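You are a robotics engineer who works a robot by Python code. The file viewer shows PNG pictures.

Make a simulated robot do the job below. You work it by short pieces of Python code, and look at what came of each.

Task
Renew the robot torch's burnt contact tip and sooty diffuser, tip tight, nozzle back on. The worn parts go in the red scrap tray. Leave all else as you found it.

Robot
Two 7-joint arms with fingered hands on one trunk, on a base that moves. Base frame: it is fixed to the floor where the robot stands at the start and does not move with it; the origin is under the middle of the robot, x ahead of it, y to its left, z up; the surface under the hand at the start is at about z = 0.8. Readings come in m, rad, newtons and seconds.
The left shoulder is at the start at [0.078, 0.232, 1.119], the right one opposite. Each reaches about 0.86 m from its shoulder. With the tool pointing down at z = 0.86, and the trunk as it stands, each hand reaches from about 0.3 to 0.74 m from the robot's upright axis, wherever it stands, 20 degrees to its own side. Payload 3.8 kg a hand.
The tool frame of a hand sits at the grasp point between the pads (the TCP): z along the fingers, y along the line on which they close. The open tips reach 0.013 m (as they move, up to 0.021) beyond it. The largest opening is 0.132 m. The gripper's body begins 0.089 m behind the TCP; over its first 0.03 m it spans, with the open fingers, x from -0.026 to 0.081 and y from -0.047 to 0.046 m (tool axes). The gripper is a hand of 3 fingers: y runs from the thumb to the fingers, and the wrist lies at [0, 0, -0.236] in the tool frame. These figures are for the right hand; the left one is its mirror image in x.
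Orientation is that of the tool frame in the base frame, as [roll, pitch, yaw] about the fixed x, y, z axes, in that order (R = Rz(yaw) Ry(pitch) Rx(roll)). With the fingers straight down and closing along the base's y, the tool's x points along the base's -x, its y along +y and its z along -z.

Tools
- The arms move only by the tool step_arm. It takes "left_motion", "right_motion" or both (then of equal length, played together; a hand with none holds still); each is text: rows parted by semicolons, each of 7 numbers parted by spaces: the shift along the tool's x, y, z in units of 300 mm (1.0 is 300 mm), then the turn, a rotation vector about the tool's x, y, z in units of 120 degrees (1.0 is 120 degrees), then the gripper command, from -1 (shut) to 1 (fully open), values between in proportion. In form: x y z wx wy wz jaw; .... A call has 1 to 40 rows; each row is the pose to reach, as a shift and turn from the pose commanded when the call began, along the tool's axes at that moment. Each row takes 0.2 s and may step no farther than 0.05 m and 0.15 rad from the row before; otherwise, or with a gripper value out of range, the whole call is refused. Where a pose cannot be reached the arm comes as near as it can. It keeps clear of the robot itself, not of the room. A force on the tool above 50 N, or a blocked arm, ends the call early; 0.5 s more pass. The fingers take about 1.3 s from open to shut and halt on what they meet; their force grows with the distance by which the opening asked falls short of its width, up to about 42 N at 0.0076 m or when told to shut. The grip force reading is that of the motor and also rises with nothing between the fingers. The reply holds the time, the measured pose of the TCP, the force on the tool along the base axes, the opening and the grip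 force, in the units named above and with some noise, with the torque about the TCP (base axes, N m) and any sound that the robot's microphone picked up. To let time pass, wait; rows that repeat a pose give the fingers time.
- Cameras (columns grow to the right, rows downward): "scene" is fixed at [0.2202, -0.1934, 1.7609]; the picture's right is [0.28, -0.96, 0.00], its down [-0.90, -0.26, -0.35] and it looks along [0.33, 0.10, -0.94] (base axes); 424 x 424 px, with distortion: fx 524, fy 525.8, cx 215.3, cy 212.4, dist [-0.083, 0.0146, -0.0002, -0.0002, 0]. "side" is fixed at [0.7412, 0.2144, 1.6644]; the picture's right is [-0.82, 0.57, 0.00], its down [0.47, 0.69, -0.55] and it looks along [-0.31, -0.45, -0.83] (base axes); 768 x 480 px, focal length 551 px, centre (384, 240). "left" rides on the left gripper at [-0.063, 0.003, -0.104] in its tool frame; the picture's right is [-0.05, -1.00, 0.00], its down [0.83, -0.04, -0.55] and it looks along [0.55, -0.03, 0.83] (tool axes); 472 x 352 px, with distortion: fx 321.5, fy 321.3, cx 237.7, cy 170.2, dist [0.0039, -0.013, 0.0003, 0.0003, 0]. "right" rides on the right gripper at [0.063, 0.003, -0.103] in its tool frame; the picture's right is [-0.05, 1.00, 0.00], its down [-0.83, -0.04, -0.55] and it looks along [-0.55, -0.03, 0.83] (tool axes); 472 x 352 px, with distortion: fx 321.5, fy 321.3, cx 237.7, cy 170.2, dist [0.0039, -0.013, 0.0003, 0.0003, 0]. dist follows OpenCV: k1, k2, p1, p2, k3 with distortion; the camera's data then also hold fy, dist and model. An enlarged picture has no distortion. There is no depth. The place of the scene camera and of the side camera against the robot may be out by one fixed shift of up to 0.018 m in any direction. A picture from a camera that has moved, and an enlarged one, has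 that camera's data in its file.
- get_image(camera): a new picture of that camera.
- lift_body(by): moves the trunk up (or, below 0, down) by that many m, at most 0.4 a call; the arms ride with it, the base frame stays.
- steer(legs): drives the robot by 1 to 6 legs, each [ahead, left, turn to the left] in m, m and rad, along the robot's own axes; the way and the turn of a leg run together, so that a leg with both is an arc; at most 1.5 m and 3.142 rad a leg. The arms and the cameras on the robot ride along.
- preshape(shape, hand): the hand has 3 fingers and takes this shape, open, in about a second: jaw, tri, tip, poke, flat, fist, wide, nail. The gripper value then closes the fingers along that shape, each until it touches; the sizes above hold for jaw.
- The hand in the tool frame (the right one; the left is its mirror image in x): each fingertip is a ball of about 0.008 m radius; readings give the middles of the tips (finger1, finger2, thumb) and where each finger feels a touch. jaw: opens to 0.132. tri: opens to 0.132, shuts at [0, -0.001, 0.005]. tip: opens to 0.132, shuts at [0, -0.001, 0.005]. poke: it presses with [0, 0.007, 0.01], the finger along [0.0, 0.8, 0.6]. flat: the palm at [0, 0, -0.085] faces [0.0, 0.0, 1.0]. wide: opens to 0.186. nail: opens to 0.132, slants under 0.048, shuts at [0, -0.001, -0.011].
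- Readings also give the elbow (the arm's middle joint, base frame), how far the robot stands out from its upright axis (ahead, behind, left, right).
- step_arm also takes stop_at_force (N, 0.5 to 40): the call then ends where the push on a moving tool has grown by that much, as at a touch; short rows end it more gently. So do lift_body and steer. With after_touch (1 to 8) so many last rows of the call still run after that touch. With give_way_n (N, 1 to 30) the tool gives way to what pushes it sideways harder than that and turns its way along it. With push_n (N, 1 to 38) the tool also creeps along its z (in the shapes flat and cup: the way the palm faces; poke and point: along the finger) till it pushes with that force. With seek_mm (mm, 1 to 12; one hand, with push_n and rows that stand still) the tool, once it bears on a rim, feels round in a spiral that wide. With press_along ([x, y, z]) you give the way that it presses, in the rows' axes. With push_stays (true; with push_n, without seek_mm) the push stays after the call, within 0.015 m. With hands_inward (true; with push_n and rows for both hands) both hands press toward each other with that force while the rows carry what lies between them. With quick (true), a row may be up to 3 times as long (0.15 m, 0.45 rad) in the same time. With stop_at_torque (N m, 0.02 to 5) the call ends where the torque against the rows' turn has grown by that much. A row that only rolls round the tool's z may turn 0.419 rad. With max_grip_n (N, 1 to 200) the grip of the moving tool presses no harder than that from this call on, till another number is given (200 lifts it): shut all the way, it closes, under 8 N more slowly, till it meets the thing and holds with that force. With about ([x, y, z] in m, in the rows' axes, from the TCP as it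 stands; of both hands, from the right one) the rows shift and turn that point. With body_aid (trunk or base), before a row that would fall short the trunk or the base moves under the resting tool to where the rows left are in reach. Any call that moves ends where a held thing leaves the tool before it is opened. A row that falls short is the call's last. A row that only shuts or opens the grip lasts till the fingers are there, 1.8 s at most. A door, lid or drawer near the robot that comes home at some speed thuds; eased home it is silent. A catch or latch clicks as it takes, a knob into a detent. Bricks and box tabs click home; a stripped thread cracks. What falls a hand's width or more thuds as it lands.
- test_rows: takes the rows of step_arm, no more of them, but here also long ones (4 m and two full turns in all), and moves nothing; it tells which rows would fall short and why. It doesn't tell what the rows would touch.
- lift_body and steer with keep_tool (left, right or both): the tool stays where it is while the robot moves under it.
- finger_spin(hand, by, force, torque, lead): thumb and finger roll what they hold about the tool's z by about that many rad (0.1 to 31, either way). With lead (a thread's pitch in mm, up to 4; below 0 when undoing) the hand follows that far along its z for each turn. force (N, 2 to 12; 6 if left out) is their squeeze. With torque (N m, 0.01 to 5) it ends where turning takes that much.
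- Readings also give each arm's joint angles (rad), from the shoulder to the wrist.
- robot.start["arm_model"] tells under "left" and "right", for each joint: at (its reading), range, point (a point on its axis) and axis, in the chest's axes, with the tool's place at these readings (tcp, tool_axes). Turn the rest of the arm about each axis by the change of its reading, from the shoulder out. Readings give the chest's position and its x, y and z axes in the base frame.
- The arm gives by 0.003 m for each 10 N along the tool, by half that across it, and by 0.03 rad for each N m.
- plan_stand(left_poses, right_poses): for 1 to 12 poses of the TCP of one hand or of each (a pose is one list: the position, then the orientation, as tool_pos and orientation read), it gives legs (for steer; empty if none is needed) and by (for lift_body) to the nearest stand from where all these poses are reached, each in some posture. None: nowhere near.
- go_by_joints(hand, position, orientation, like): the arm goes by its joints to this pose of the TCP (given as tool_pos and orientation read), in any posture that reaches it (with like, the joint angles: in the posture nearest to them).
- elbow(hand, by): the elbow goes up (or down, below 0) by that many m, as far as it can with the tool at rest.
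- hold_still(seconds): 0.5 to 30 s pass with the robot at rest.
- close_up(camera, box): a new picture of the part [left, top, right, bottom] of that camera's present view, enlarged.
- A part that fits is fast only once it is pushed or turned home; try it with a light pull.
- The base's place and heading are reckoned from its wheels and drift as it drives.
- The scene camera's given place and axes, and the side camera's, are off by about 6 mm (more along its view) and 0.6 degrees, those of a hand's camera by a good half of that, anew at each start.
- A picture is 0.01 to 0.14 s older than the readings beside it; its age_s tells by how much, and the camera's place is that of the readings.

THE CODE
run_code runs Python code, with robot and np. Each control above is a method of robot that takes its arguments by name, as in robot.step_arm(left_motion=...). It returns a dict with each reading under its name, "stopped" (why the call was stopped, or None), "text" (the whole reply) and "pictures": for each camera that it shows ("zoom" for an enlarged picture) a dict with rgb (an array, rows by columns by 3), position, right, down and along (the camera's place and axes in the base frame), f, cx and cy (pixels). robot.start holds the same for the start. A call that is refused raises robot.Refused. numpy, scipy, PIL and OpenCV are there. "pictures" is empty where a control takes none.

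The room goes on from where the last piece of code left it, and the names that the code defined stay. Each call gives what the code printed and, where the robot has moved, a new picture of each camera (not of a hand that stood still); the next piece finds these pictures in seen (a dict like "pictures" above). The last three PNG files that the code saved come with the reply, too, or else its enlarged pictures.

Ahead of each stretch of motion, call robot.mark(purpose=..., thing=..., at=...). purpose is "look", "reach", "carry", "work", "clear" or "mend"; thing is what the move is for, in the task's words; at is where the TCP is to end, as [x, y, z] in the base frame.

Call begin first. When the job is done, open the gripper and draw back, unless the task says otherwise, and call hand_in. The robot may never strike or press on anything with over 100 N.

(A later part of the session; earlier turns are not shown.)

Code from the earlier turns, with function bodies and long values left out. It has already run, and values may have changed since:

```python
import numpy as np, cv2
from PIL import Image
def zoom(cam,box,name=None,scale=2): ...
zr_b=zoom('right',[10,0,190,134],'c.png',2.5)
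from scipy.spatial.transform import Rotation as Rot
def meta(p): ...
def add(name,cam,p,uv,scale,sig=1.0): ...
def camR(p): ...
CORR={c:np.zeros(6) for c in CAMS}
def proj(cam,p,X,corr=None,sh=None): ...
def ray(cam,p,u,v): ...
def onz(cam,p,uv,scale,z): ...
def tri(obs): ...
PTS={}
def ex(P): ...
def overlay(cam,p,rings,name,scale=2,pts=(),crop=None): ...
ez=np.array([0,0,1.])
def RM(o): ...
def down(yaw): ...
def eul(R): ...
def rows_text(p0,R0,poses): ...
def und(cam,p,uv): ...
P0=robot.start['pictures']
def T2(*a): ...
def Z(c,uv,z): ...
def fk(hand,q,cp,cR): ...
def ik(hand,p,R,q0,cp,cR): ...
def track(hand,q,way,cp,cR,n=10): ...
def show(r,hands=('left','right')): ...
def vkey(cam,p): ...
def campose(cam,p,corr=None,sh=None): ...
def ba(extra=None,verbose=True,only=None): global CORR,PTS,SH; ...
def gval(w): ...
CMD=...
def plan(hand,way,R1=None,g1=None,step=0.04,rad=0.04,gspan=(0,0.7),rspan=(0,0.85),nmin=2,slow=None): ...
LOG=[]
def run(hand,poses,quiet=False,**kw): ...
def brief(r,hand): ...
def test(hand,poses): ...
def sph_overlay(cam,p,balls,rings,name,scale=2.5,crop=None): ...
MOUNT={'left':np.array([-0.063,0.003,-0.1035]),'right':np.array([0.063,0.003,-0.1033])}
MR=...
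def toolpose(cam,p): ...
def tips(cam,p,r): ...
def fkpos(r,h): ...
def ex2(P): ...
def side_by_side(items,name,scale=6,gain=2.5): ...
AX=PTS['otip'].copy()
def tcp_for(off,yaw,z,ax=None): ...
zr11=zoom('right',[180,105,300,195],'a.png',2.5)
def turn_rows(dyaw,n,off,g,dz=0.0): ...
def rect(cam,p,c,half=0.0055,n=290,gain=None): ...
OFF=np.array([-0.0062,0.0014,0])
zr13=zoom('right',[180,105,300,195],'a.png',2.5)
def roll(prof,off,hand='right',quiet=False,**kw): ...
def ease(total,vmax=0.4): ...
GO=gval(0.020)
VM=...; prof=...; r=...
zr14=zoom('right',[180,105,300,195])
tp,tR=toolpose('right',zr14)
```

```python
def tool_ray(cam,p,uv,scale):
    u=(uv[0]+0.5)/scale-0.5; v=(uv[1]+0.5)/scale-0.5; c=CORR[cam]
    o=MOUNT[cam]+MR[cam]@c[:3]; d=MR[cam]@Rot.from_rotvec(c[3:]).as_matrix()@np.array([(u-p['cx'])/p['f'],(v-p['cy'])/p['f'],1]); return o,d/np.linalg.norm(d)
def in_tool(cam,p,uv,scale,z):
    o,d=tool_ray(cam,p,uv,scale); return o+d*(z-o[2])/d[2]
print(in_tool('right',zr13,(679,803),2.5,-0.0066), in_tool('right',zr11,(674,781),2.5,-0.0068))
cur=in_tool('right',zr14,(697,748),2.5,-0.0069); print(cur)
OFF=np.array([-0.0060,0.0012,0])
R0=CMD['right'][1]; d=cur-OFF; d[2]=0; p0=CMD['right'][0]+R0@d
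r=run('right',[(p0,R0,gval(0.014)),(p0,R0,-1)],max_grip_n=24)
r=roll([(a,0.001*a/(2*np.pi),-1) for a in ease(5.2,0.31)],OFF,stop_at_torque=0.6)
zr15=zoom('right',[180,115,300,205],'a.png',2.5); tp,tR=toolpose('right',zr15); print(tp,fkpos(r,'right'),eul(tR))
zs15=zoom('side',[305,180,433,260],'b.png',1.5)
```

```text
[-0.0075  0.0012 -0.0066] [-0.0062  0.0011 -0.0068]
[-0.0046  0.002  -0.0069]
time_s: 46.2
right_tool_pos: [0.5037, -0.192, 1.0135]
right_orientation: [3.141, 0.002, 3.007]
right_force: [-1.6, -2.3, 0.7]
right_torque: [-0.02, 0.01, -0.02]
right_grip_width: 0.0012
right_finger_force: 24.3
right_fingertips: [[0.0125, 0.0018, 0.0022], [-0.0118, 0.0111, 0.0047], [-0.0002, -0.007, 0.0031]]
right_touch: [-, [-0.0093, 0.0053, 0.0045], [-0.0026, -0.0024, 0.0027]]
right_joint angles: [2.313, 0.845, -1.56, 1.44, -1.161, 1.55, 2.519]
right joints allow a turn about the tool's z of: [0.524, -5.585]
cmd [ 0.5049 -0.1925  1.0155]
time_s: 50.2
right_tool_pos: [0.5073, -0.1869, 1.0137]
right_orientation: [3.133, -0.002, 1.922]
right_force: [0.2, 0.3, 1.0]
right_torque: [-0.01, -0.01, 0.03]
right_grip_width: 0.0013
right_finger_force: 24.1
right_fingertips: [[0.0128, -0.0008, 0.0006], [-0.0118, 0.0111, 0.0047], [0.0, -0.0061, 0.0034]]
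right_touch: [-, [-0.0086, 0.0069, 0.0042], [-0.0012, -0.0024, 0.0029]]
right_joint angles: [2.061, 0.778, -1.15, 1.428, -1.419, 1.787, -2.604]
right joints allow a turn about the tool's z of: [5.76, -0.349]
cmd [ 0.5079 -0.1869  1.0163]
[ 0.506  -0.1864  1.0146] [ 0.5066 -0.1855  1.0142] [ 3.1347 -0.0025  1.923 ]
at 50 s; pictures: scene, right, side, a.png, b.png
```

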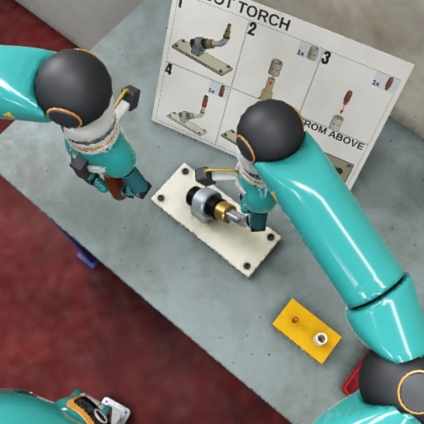

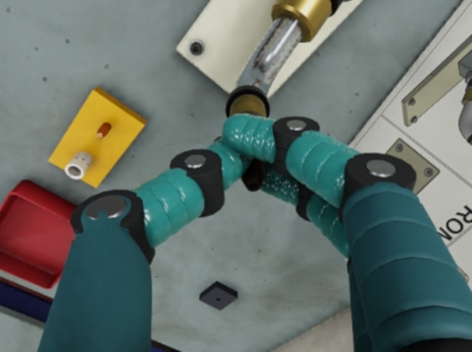

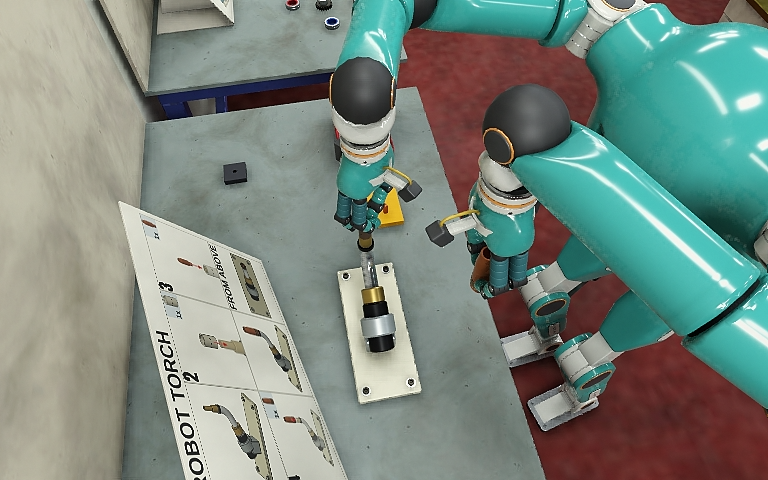

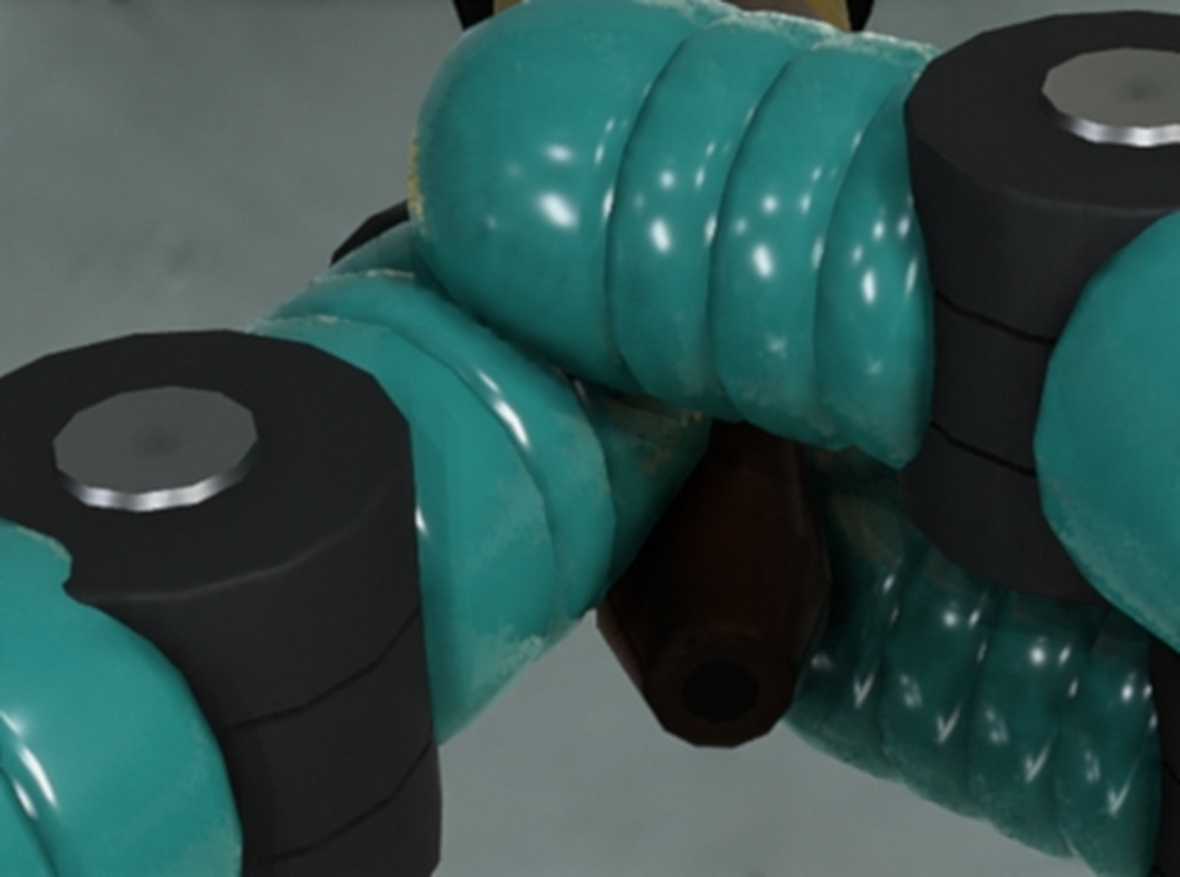

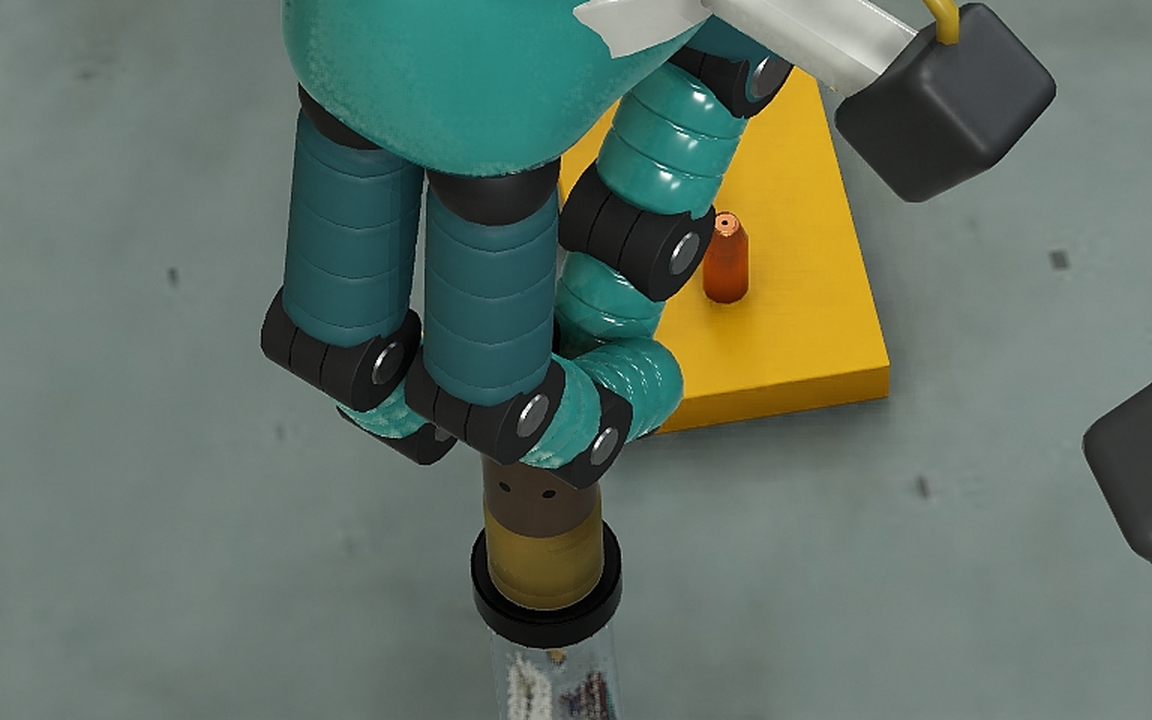

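```python
print(in_tool('right',zr15,(720,691),2.5,-0.0075))
r=roll([(0,0,GO),(0,0,GO)]+[(a,0,GO) for a in ease(-5.2,0.31)],OFF)
zr16=zoom('right',[180,105,300,195],'b.png',2.5); tp,tR=toolpose('right',zr16); print(tp,fkpos(r,'right'),eul(tR))
side_by_side([(zr14,(160,0,390,351)),(zr16,(160,0,390,351))],'a.png',2.5,3)
zc16=zoom('scene',[218,180,290,252],'c.png',2)
```

```text
[-0.0062  0.0029 -0.0075]
time_s: 55.4
right_tool_pos: [0.5028, -0.1907, 1.0154]
right_orientation: [3.135, 0.005, 2.998]
right_force: [-0.9, -0.3, 0.2]
right_torque: [0.01, 0.01, -0.01]
right_grip_width: 0.0201
right_finger_force: 0.0
right_fingertips: [[0.0121, 0.0181, 0.0053], [-0.0127, 0.0182, 0.0045], [-0.0012, -0.0192, 0.0046]]
right_joint angles: [2.293, 0.845, -1.527, 1.442, -1.18, 1.566, 2.536]
right joints allow a turn about the tool's z of: [0.524, -5.585]
cmd [ 0.5049 -0.1925  1.0163]
[ 0.5043 -0.1921  1.0158] [ 0.5047 -0.191   1.015 ] [3.1391 0.007  2.9981]
at 55 s; pictures: scene, right, side, b.png, a.png, c.png
```

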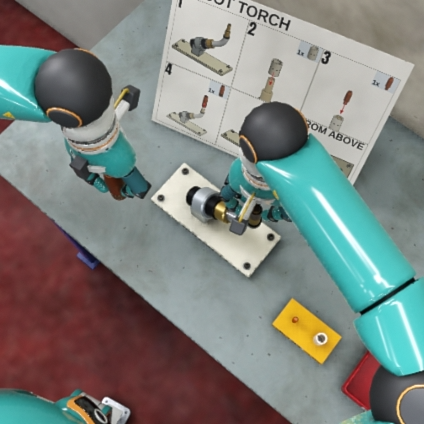

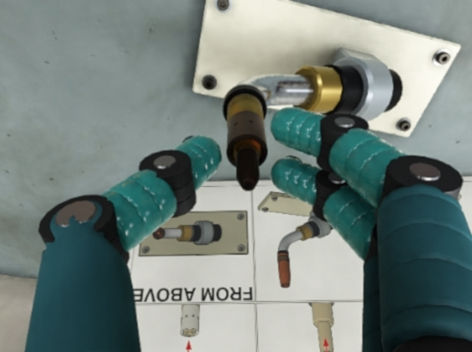

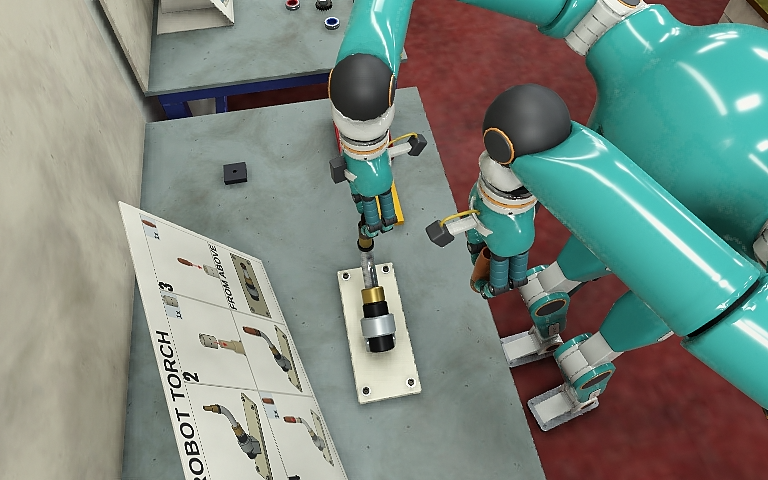

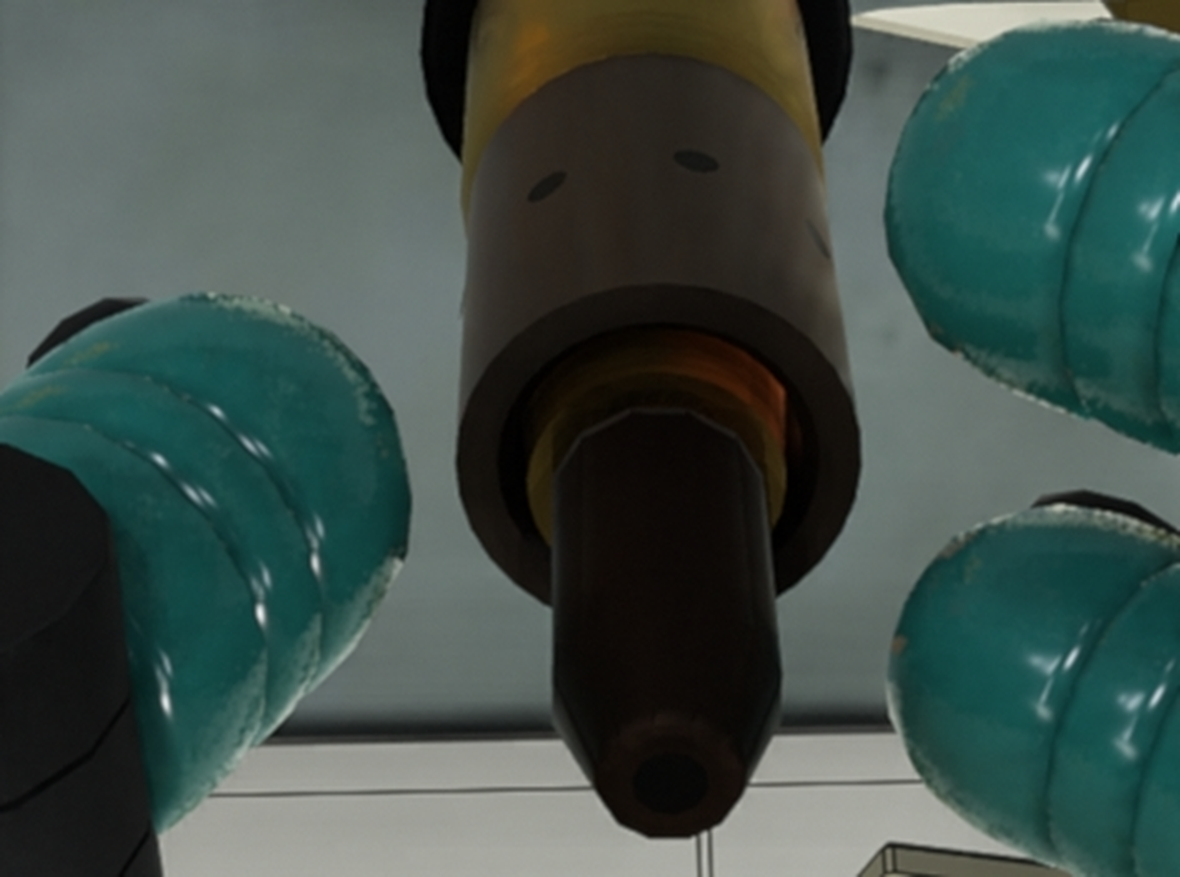

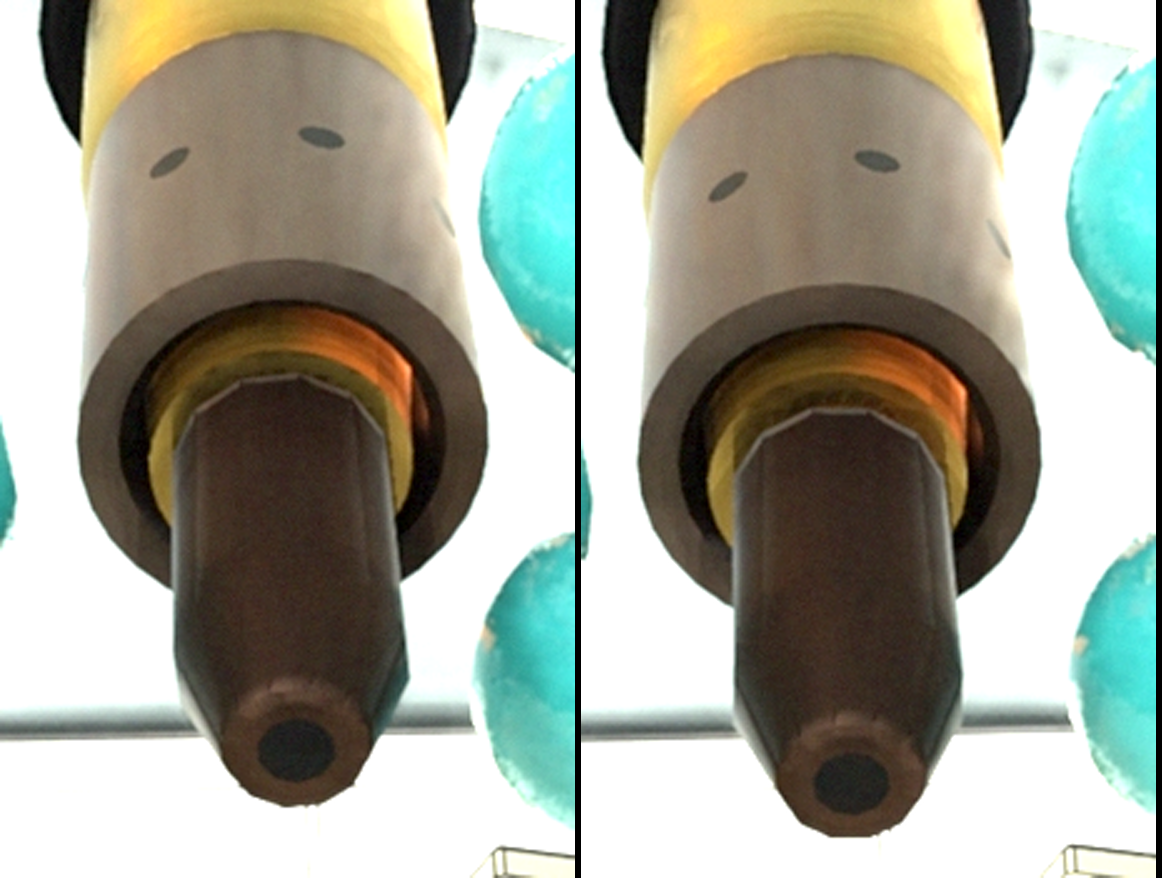

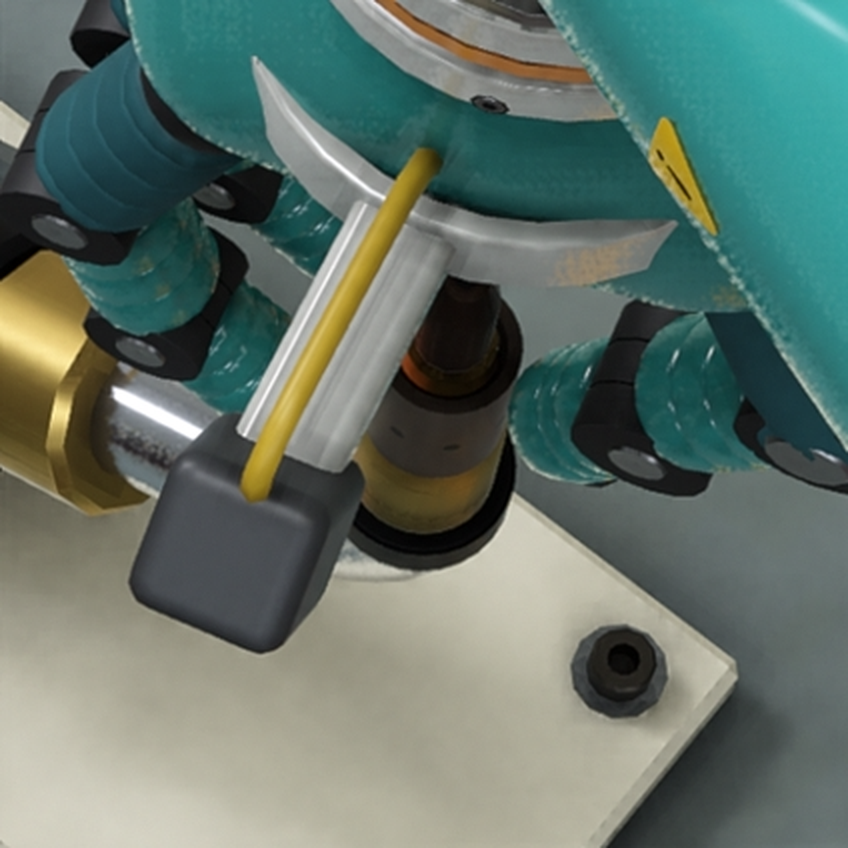

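```python
print(in_tool('right',zr16,(670,783),2.5,-0.0066))
def line(r,h='right'): print(r['time_s'],r['stopped'],'pos',r[h+'_tool_pos'],'F',r[h+'_force'],r.get(h+'_mean force'),'Tz',r[h+'_torque'][2],'w',r[h+'_grip_width'],r[h+'_finger_force'],r.get(h+'_touch'),'q7',r[h+'_joint angles'][6],'heard',r.get('heard'))
def undo_stroke(ang,pull=0.0025):
    p0,R0,_=CMD['right']
    r=run('right',[(p0,R0,-1)],quiet=True,max_grip_n=20); line(r)
    rise=0.001*ang/(2*np.pi); an=ease(ang,0.31)
    prof=[(a,rise*a/ang+pull*np.clip((i-(len(an)-4))/3,0,1),-1) for i,a in enumerate(an)]
    r=roll(prof,OFF,quiet=True,stop_at_torque=0.6); line(r); return r
def wind_back(ang,drop=0.0025):
    an=ease(-ang,0.31)
    r=roll([(0,0,GO),(0,-drop*0.3,GO)]+[(a,-drop*min(1,0.6+0.4*i),GO) for i,a in enumerate(an)],OFF,quiet=True); line(r); return r
r=undo_stroke(5.27)
zr17=zoom('right',[180,115,300,205],'a.png',2.5)
```

```text
[-0.0065  0.0009 -0.0066]
56.7 None pos [0.5051, -0.1923, 1.0146] F [-0.2, -0.6, -0.2] [0.12, -0.22, 0.27] Tz 0.01 w 0.0013 20.1 [None, [-0.0073, 0.0058, 0.0049], [-0.0016, -0.0028, 0.0027]] q7 2.532 heard None
Traceback (most recent call last):
  File "code42", line 13, in <module>
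    r=undo_stroke(5.27)
  File "code42", line 9, in undo_stroke
    r=roll(prof,OFF,quiet=True,stop_at_torque=0.6); line(r); return r
  File "code38", line 6, in roll
    r=robot.step_arm(**{hand+'_motion':txt},about=[float(x) for x in off],**kw); LOG.append(r)
Refused: row 16 steps farther than a row can; nothing moved
at 57 s; pictures: scene, right, side
```

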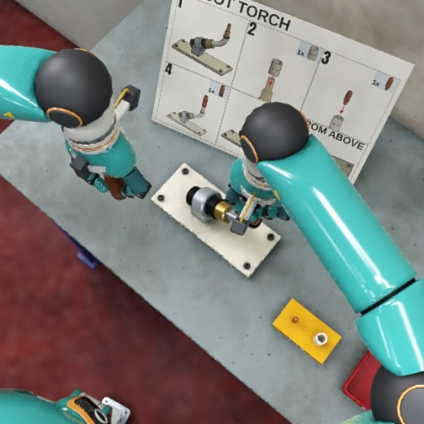

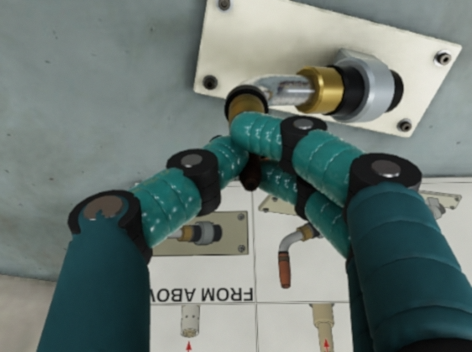

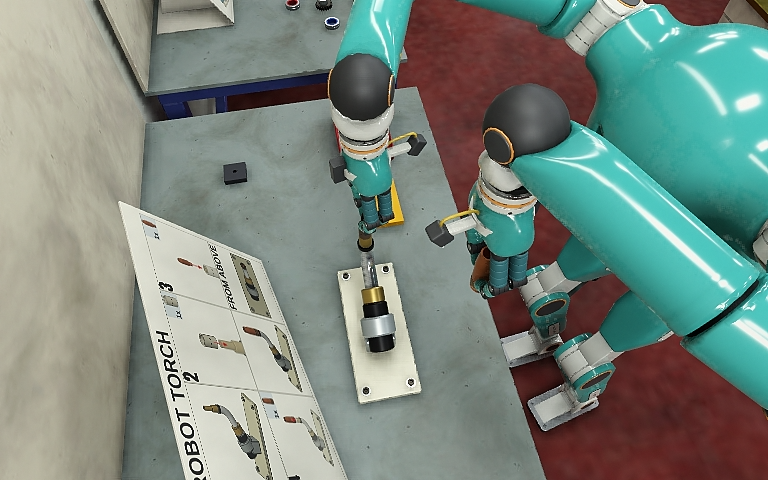

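```python
def ease2(total,vmax=0.305):
    s=np.sign(total); rest=abs(total)-0.14-0.14-0.06; n=int(np.ceil(rest/vmax))
    return s*np.cumsum([0.14]+[rest/n]*n+[0.14,0.06])
def undo_stroke(ang,pull=0.0028,close=True):
    p0,R0,_=CMD['right']
    if close: r=run('right',[(p0,R0,-1)],quiet=True,max_grip_n=20); line(r)
    rise=0.001*ang/(2*np.pi); an=ease2(ang); ex_=np.zeros(len(an)); ex_[-2:]=[0.5*pull,pull]
    r=roll([(a,rise*a/ang+e,-1) for a,e in zip(an,ex_)],OFF,quiet=True,stop_at_torque=0.6); line(r); return r
def wind_back(ang,drop=0.0028):
    an=ease2(-ang)
    r=roll([(0,-drop*0.5,GO)]+[(an[0]*0.3,-drop,GO)]+[(a+an[0]*0.3*(1-i/(len(an)-1)),-drop,GO) for i,a in enumerate(an)],OFF,quiet=True); line(r); return r
r=undo_stroke(5.27,close=False)
zr17=zoom('right',[180,115,300,205],'a.png',2.5)
```

```text
61.1 None pos [0.5072, -0.1868, 1.0162] F [-0.2, 0.7, -5.7] None Tz -0.03 w 0.0004 20.4 [None, [-0.0082, 0.0058, 0.0065], [-0.002, -0.0029, 0.003]] q7 -2.676 heard None
at 61 s; pictures: scene, right, side, a.png
```

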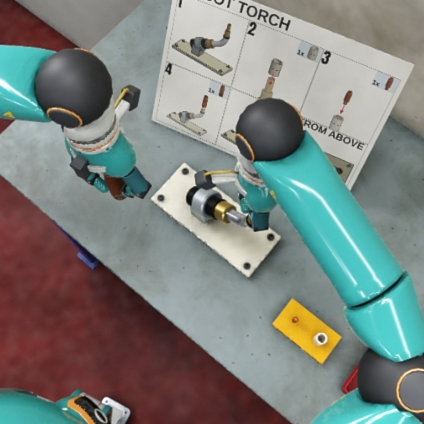

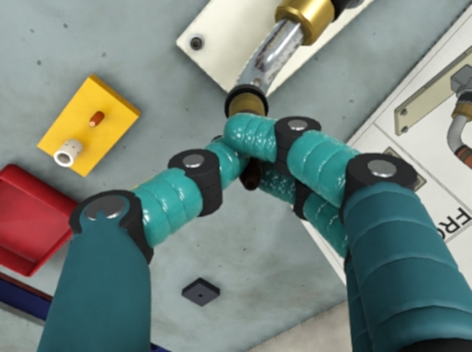

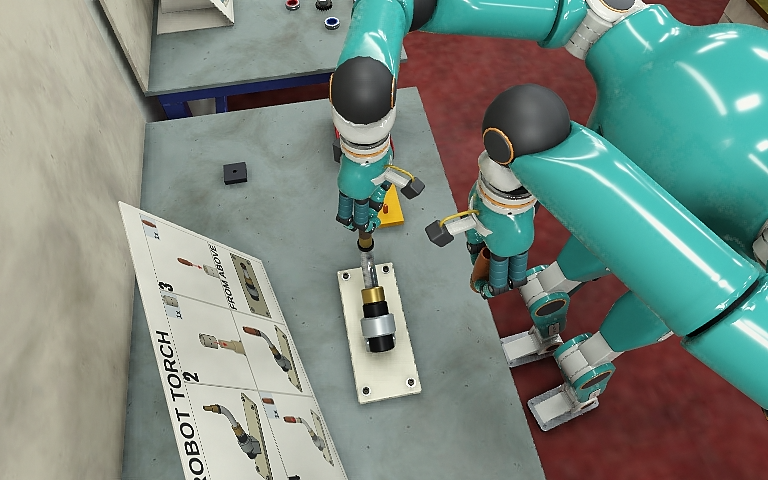

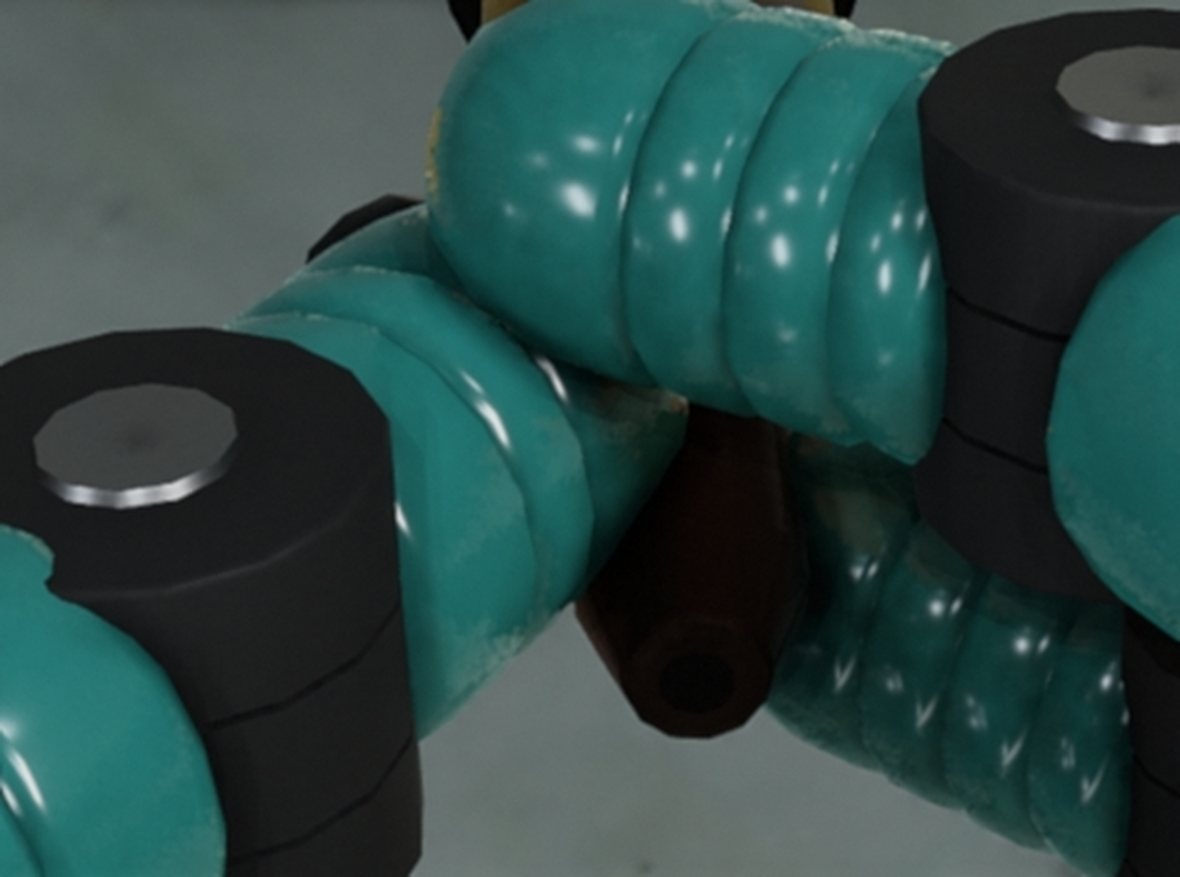

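```python
BACK=[]
for k in range(3):
    r=wind_back(5.45)
    if r['stopped']: break
    BACK.append(zoom('right',[180,105,300,195]))
    r=undo_stroke(5.45)
    if r['stopped'] or r['right_force'][2]>-2.2: print('free?'); break
side_by_side([(z,(160,0,390,351)) for z in BACK],'a.png',1.8,3)
zr18=zoom('right',[180,115,300,205],'b.png',2.5)
```

```text
66.0 None pos [0.5047, -0.1907, 1.0152] F [0.1, -0.9, 0.8] None Tz -0.01 w 0.0202 0.0 None q7 2.71 heard None
67.3 None pos [0.5042, -0.1912, 1.0144] F [-0.6, -1.7, 1.5] [-0.27, -0.19, 0.34] Tz -0.03 w 0.0007 19.2 [None, [-0.0091, 0.0061, 0.0055], [-0.0016, -0.0021, 0.0035]] q7 2.707 heard None
71.7 None pos [0.5072, -0.1867, 1.0167] F [-1.4, 1.3, -5.1] None Tz -0.04 w 0.0 19.6 [None, [-0.0087, 0.006, 0.0053], [-0.0026, -0.0028, 0.0029]] q7 -2.677 heard None
76.6 None pos [0.5046, -0.1913, 1.0179] F [-0.1, 0.1, 0.3] None Tz 0.0 w 0.0194 0.2 None q7 2.712 heard None
77.9 None pos [0.5044, -0.1916, 1.0178] F [-1.7, -2.5, -1.4] [-0.08, -0.16, 0.54] Tz -0.03 w 0.0 19.8 [None, [-0.0095, 0.0059, 0.0056], [-0.0043, -0.0039, 0.0036]] q7 2.71 heard None
82.2 None pos [0.507, -0.1857, 1.0183] F [-3.9, 0.6, -3.7] None Tz -0.06 w 0.0 20.4 [None, [-0.0094, 0.0069, 0.0047], [-0.0021, -0.002, 0.0042]] q7 -2.676 heard None
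87.1 None pos [0.5052, -0.1912, 1.0175] F [0.1, -0.4, -1.2] None Tz 0.03 w 0.0208 0.0 None q7 2.714 heard None
88.4 None pos [0.5051, -0.191, 1.0171] F [-0.8, -1.1, -0.1] [-0.03, -0.18, 0.24] Tz -0.01 w 0.0019 9.0 [None, [-0.0085, 0.0062, 0.0048], [-0.0045, -0.0027, 0.0035]] q7 2.71 heard None
92.7 None pos [0.5065, -0.1869, 1.0201] F [0.3, -2.0, 0.1] None Tz 0.02 w 0.0002 19.5 [None, [-0.0095, 0.0064, 0.0052], [-0.0012, -0.0027, 0.0027]] q7 -2.679 heard None
free?
at 93 s; pictures: scene, right, side, a.png, b.png
```

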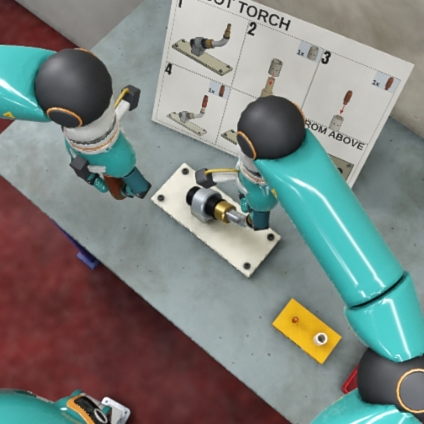

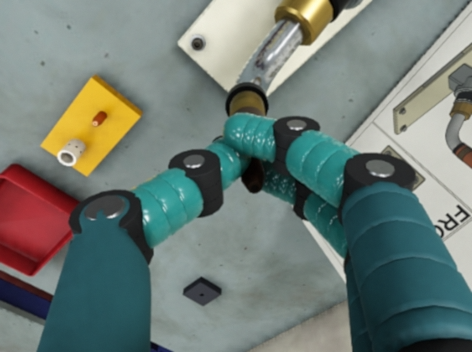

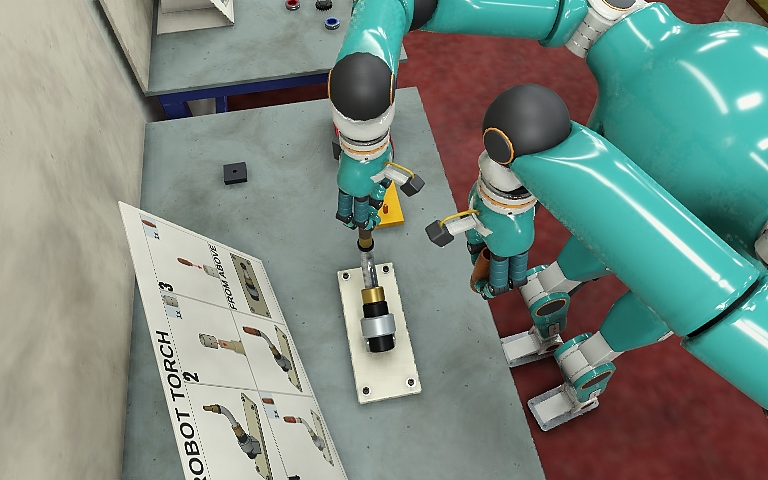

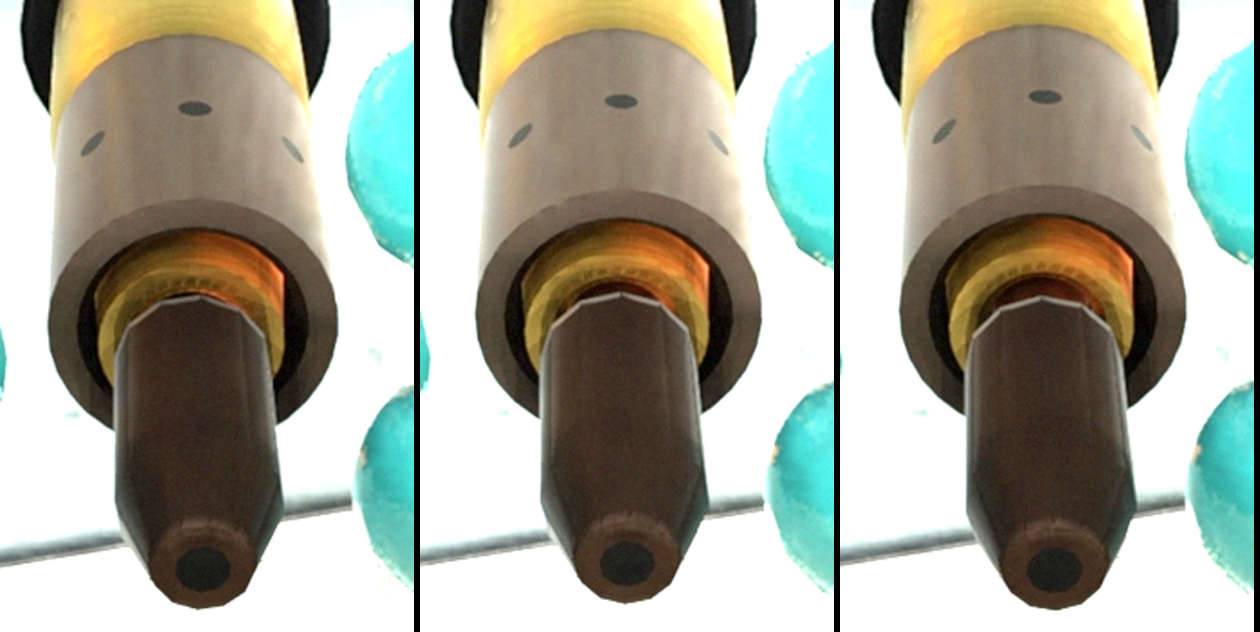

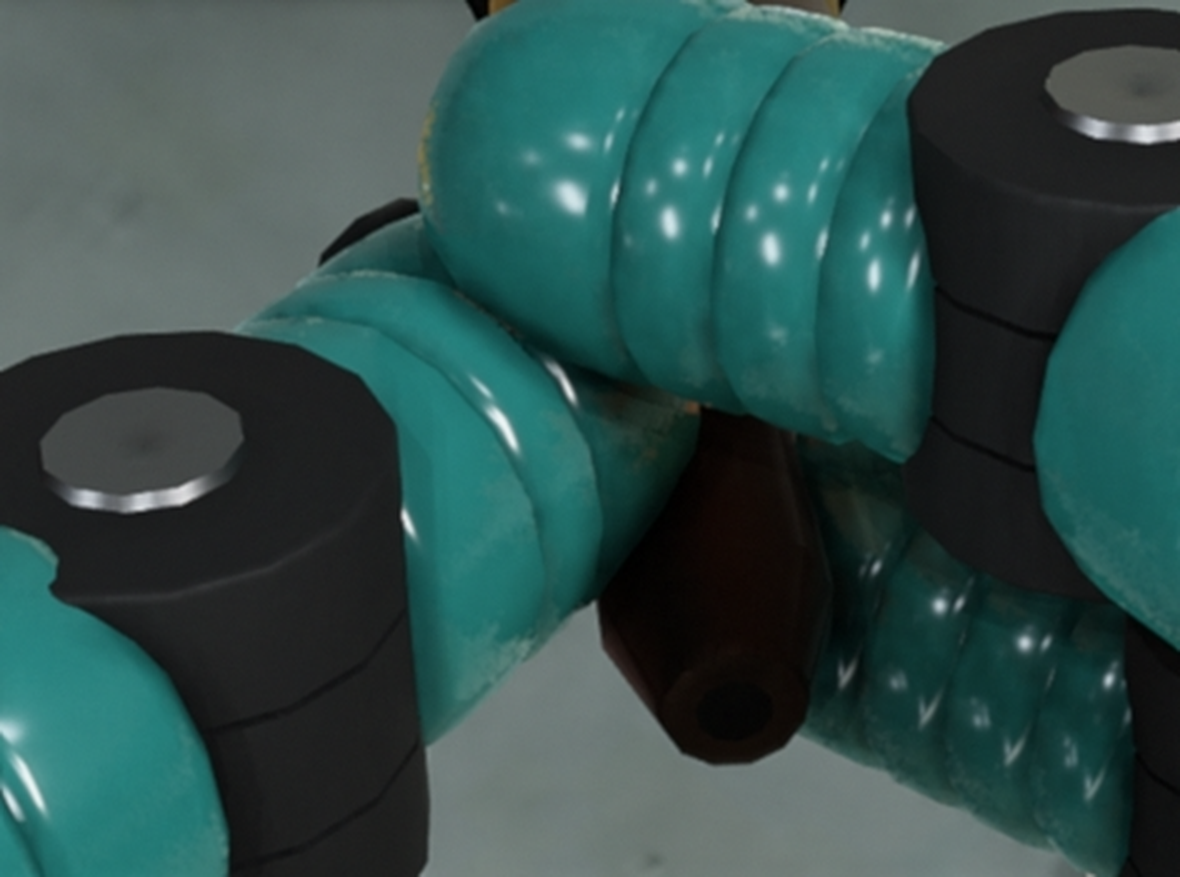

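```python
zs_tr=zoom('side',[300,92,428,172],'a.png',1.5)
zc_tr=zoom('scene',[335,335,424,424],'b.png',2)
```

```text
at 93 s; pictures: a.png, b.png
```

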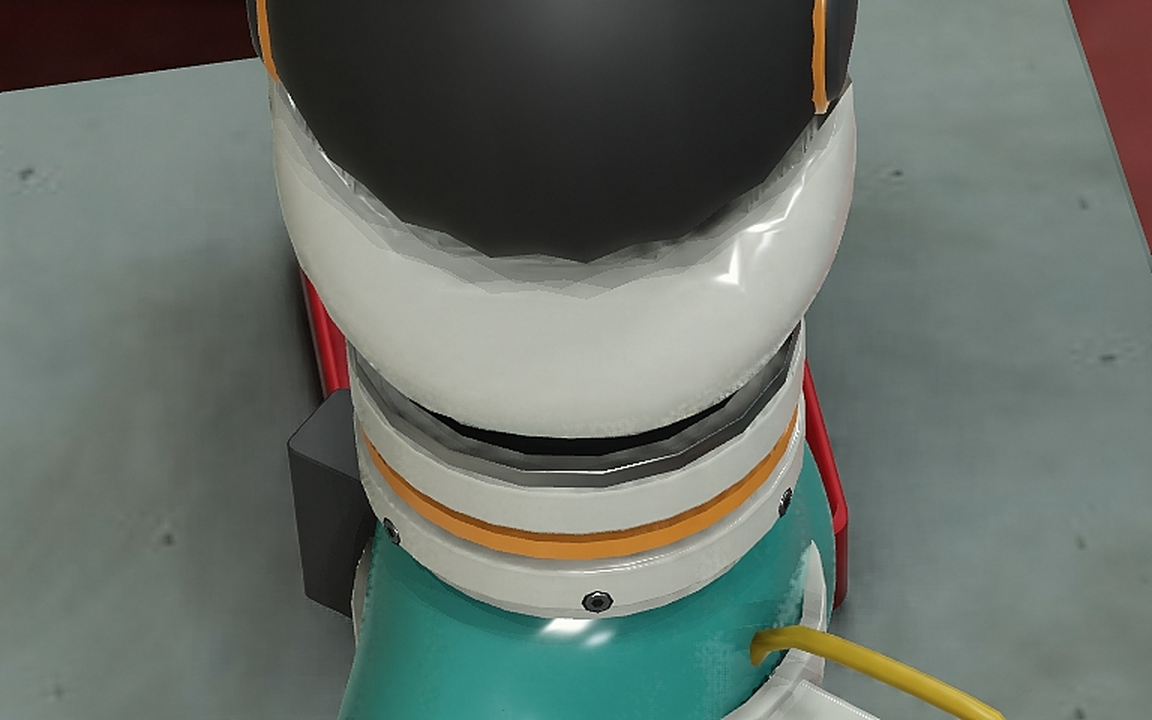

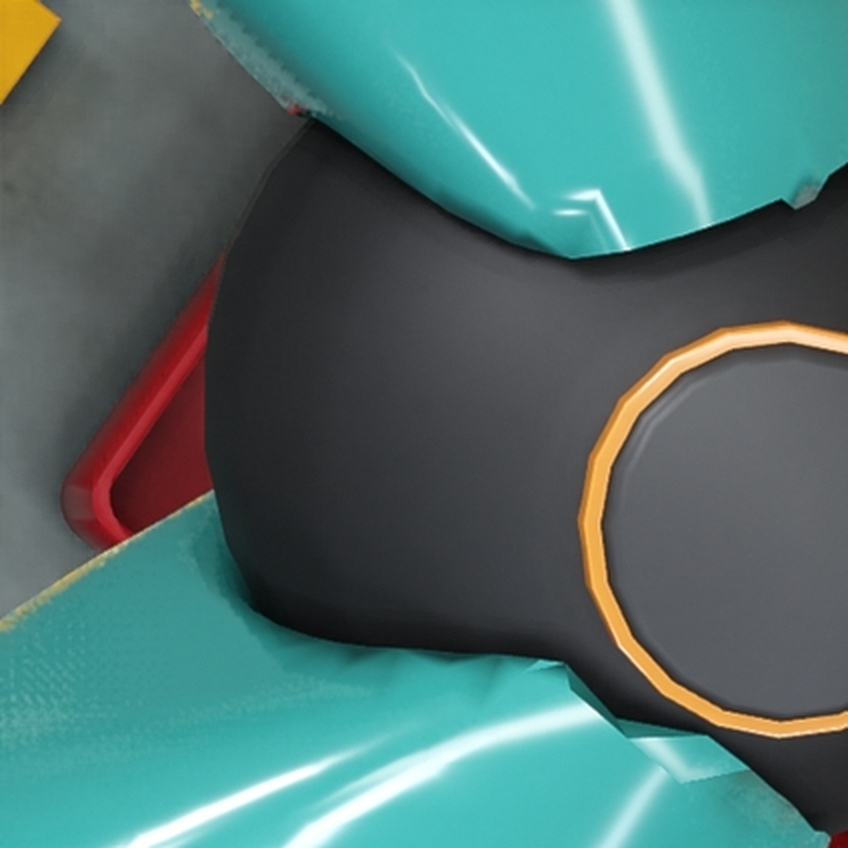

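```python
ua=(PTS['y4']-PTS['y1']); ua[2]=0; ua/=np.linalg.norm(ua); va=np.array([ua[1],-ua[0],0])   # along the bench, and away from the robot
def box_overlay(cam,p,c,hl,hw,zs,name,scale,crop=None):
    im=cv2.resize(p['rgb'],None,fx=scale,fy=scale,interpolation=cv2.INTER_CUBIC).copy()
    for z in zs:
        X=np.array([c+a*hl*ua+b*hw*va for a,b in((1,1),(1,-1),(-1,-1),(-1,1))]); X[:,2]=z
        uv=(proj(cam,p,X)+0.5)*scale-0.5; cv2.polylines(im,[np.round(uv*16).astype(np.int32)],True,(0,255,0),1,cv2.LINE_AA,4)
    if crop: im=im[crop[1]:crop[3],crop[0]:crop[2]]
    Image.fromarray(im).save(name)
for z in (0.825,0.83,0.835):
    print(z,[onz('right',zr_b,uv,2.5,z) for uv in((138,440),(883,697),(1008,165))])
    print(z,[onz('side',P0['side'],uv,1,z) for uv in((331,107),(341,162),(395,154),(381,100))])
A,B,C=[onz('right',zr_b,uv,2.5,0.832) for uv in((138,440),(883,697),(1008,165))]
TR=(A+C)/2; print(TR,np.linalg.norm(A-B),np.linalg.norm(B-C))
box_overlay('side',P0['side'],TR,np.linalg.norm(A-B)/2,np.linalg.norm(B-C)/2,(0.832,0.8),'a.png',8,(2500,700,3350,1400))
```

```text
0.825 [array([ 0.3419, -0.5934,  0.825 ]), array([ 0.4023, -0.4558,  0.825 ]), array([ 0.2992, -0.4109,  0.825 ])]
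0.825 [array([ 0.3394, -0.5976,  0.825 ]), array([ 0.4046, -0.4514,  0.825 ]), array([ 0.3033, -0.4075,  0.825 ]), array([ 0.2382, -0.5541,  0.825 ])]
0.83 [array([ 0.3406, -0.5901,  0.83  ]), array([ 0.4003, -0.4541,  0.83  ]), array([ 0.2984, -0.4098,  0.83  ])]
0.83 [array([ 0.3418, -0.5928,  0.83  ]), array([ 0.4067, -0.4474,  0.83  ]), array([ 0.3059, -0.4037,  0.83  ]), array([ 0.2412, -0.5495,  0.83  ])]
0.835 [array([ 0.3393, -0.5868,  0.835 ]), array([ 0.3983, -0.4525,  0.835 ]), array([ 0.2977, -0.4087,  0.835 ])]
0.835 [array([ 0.3442, -0.5879,  0.835 ]), array([ 0.4087, -0.4435,  0.835 ]), array([ 0.3086, -0.4   ,  0.835 ]), array([ 0.2443, -0.5449,  0.835 ])]
[ 0.3191 -0.4991  0.832 ] 0.14779444649011345 0.11050158550047222
at 93 s; pictures: a.png
```

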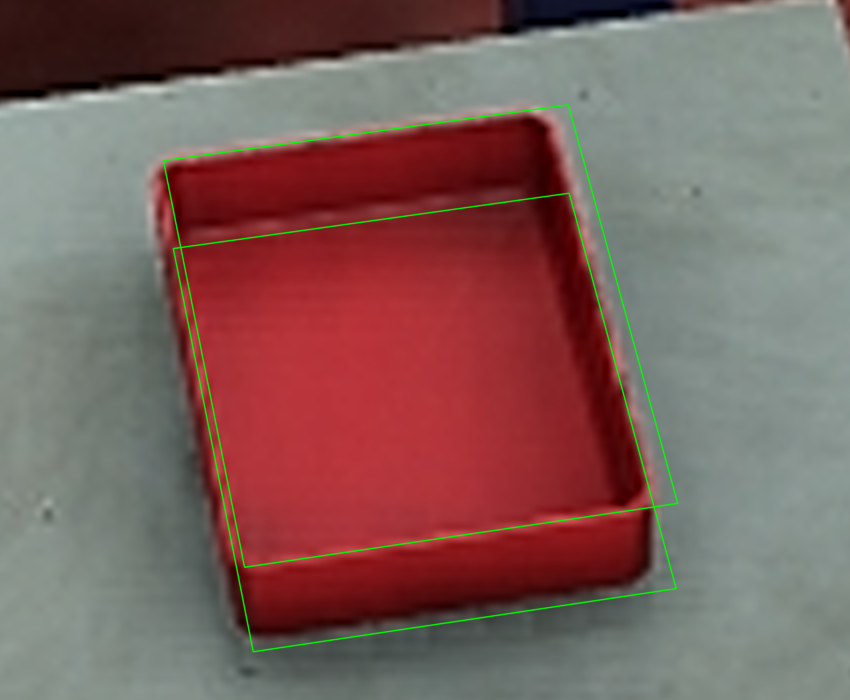

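```python
TR=np.array([0.321,-0.502,0.803])
p0,R0,_=CMD['right']
DROP1=TR-0.02*ua+ez*0.026
robot.mark(purpose='carry',thing='burnt contact tip',at=[float(a) for a in DROP1])
r=run('right',[(p0+ez*d,R0,-1) for d in (0.003,0.009,0.018,0.024)],max_grip_n=12)
zr19=zoom('right',[170,80,320,205],'a.png',2.5)
zs19=zoom('side',[305,180,433,260],'b.png',1.5)
zc19=zoom('scene',[218,172,290,244],'c.png',2)
```

```text
time_s: 94.0
right_tool_pos: [0.5064, -0.1872, 1.0436]
right_orientation: [3.139, -0.004, 1.988]
right_force: [-1.5, 0.0, 0.7]
right_torque: [0.04, -0.02, 0.01]
right_grip_width: 0.0
right_finger_force: 11.9
right_fingertips: [[0.012, 0.0005, 0.0022], [-0.011, 0.0089, 0.0056], [-0.0001, -0.0066, 0.0048]]
right_touch: [-, [-0.0078, 0.0054, 0.0041], [-0.0029, -0.0023, 0.0037]]
right_joint angles: [2.124, 0.777, -1.182, 1.377, -1.363, 1.805, -2.695]
right joints allow a turn about the tool's z of: [6.283, -0.175]
cmd [ 0.5075 -0.1871  1.0466]
at 94 s; pictures: scene, right, side, a.png, b.png, c.png
```

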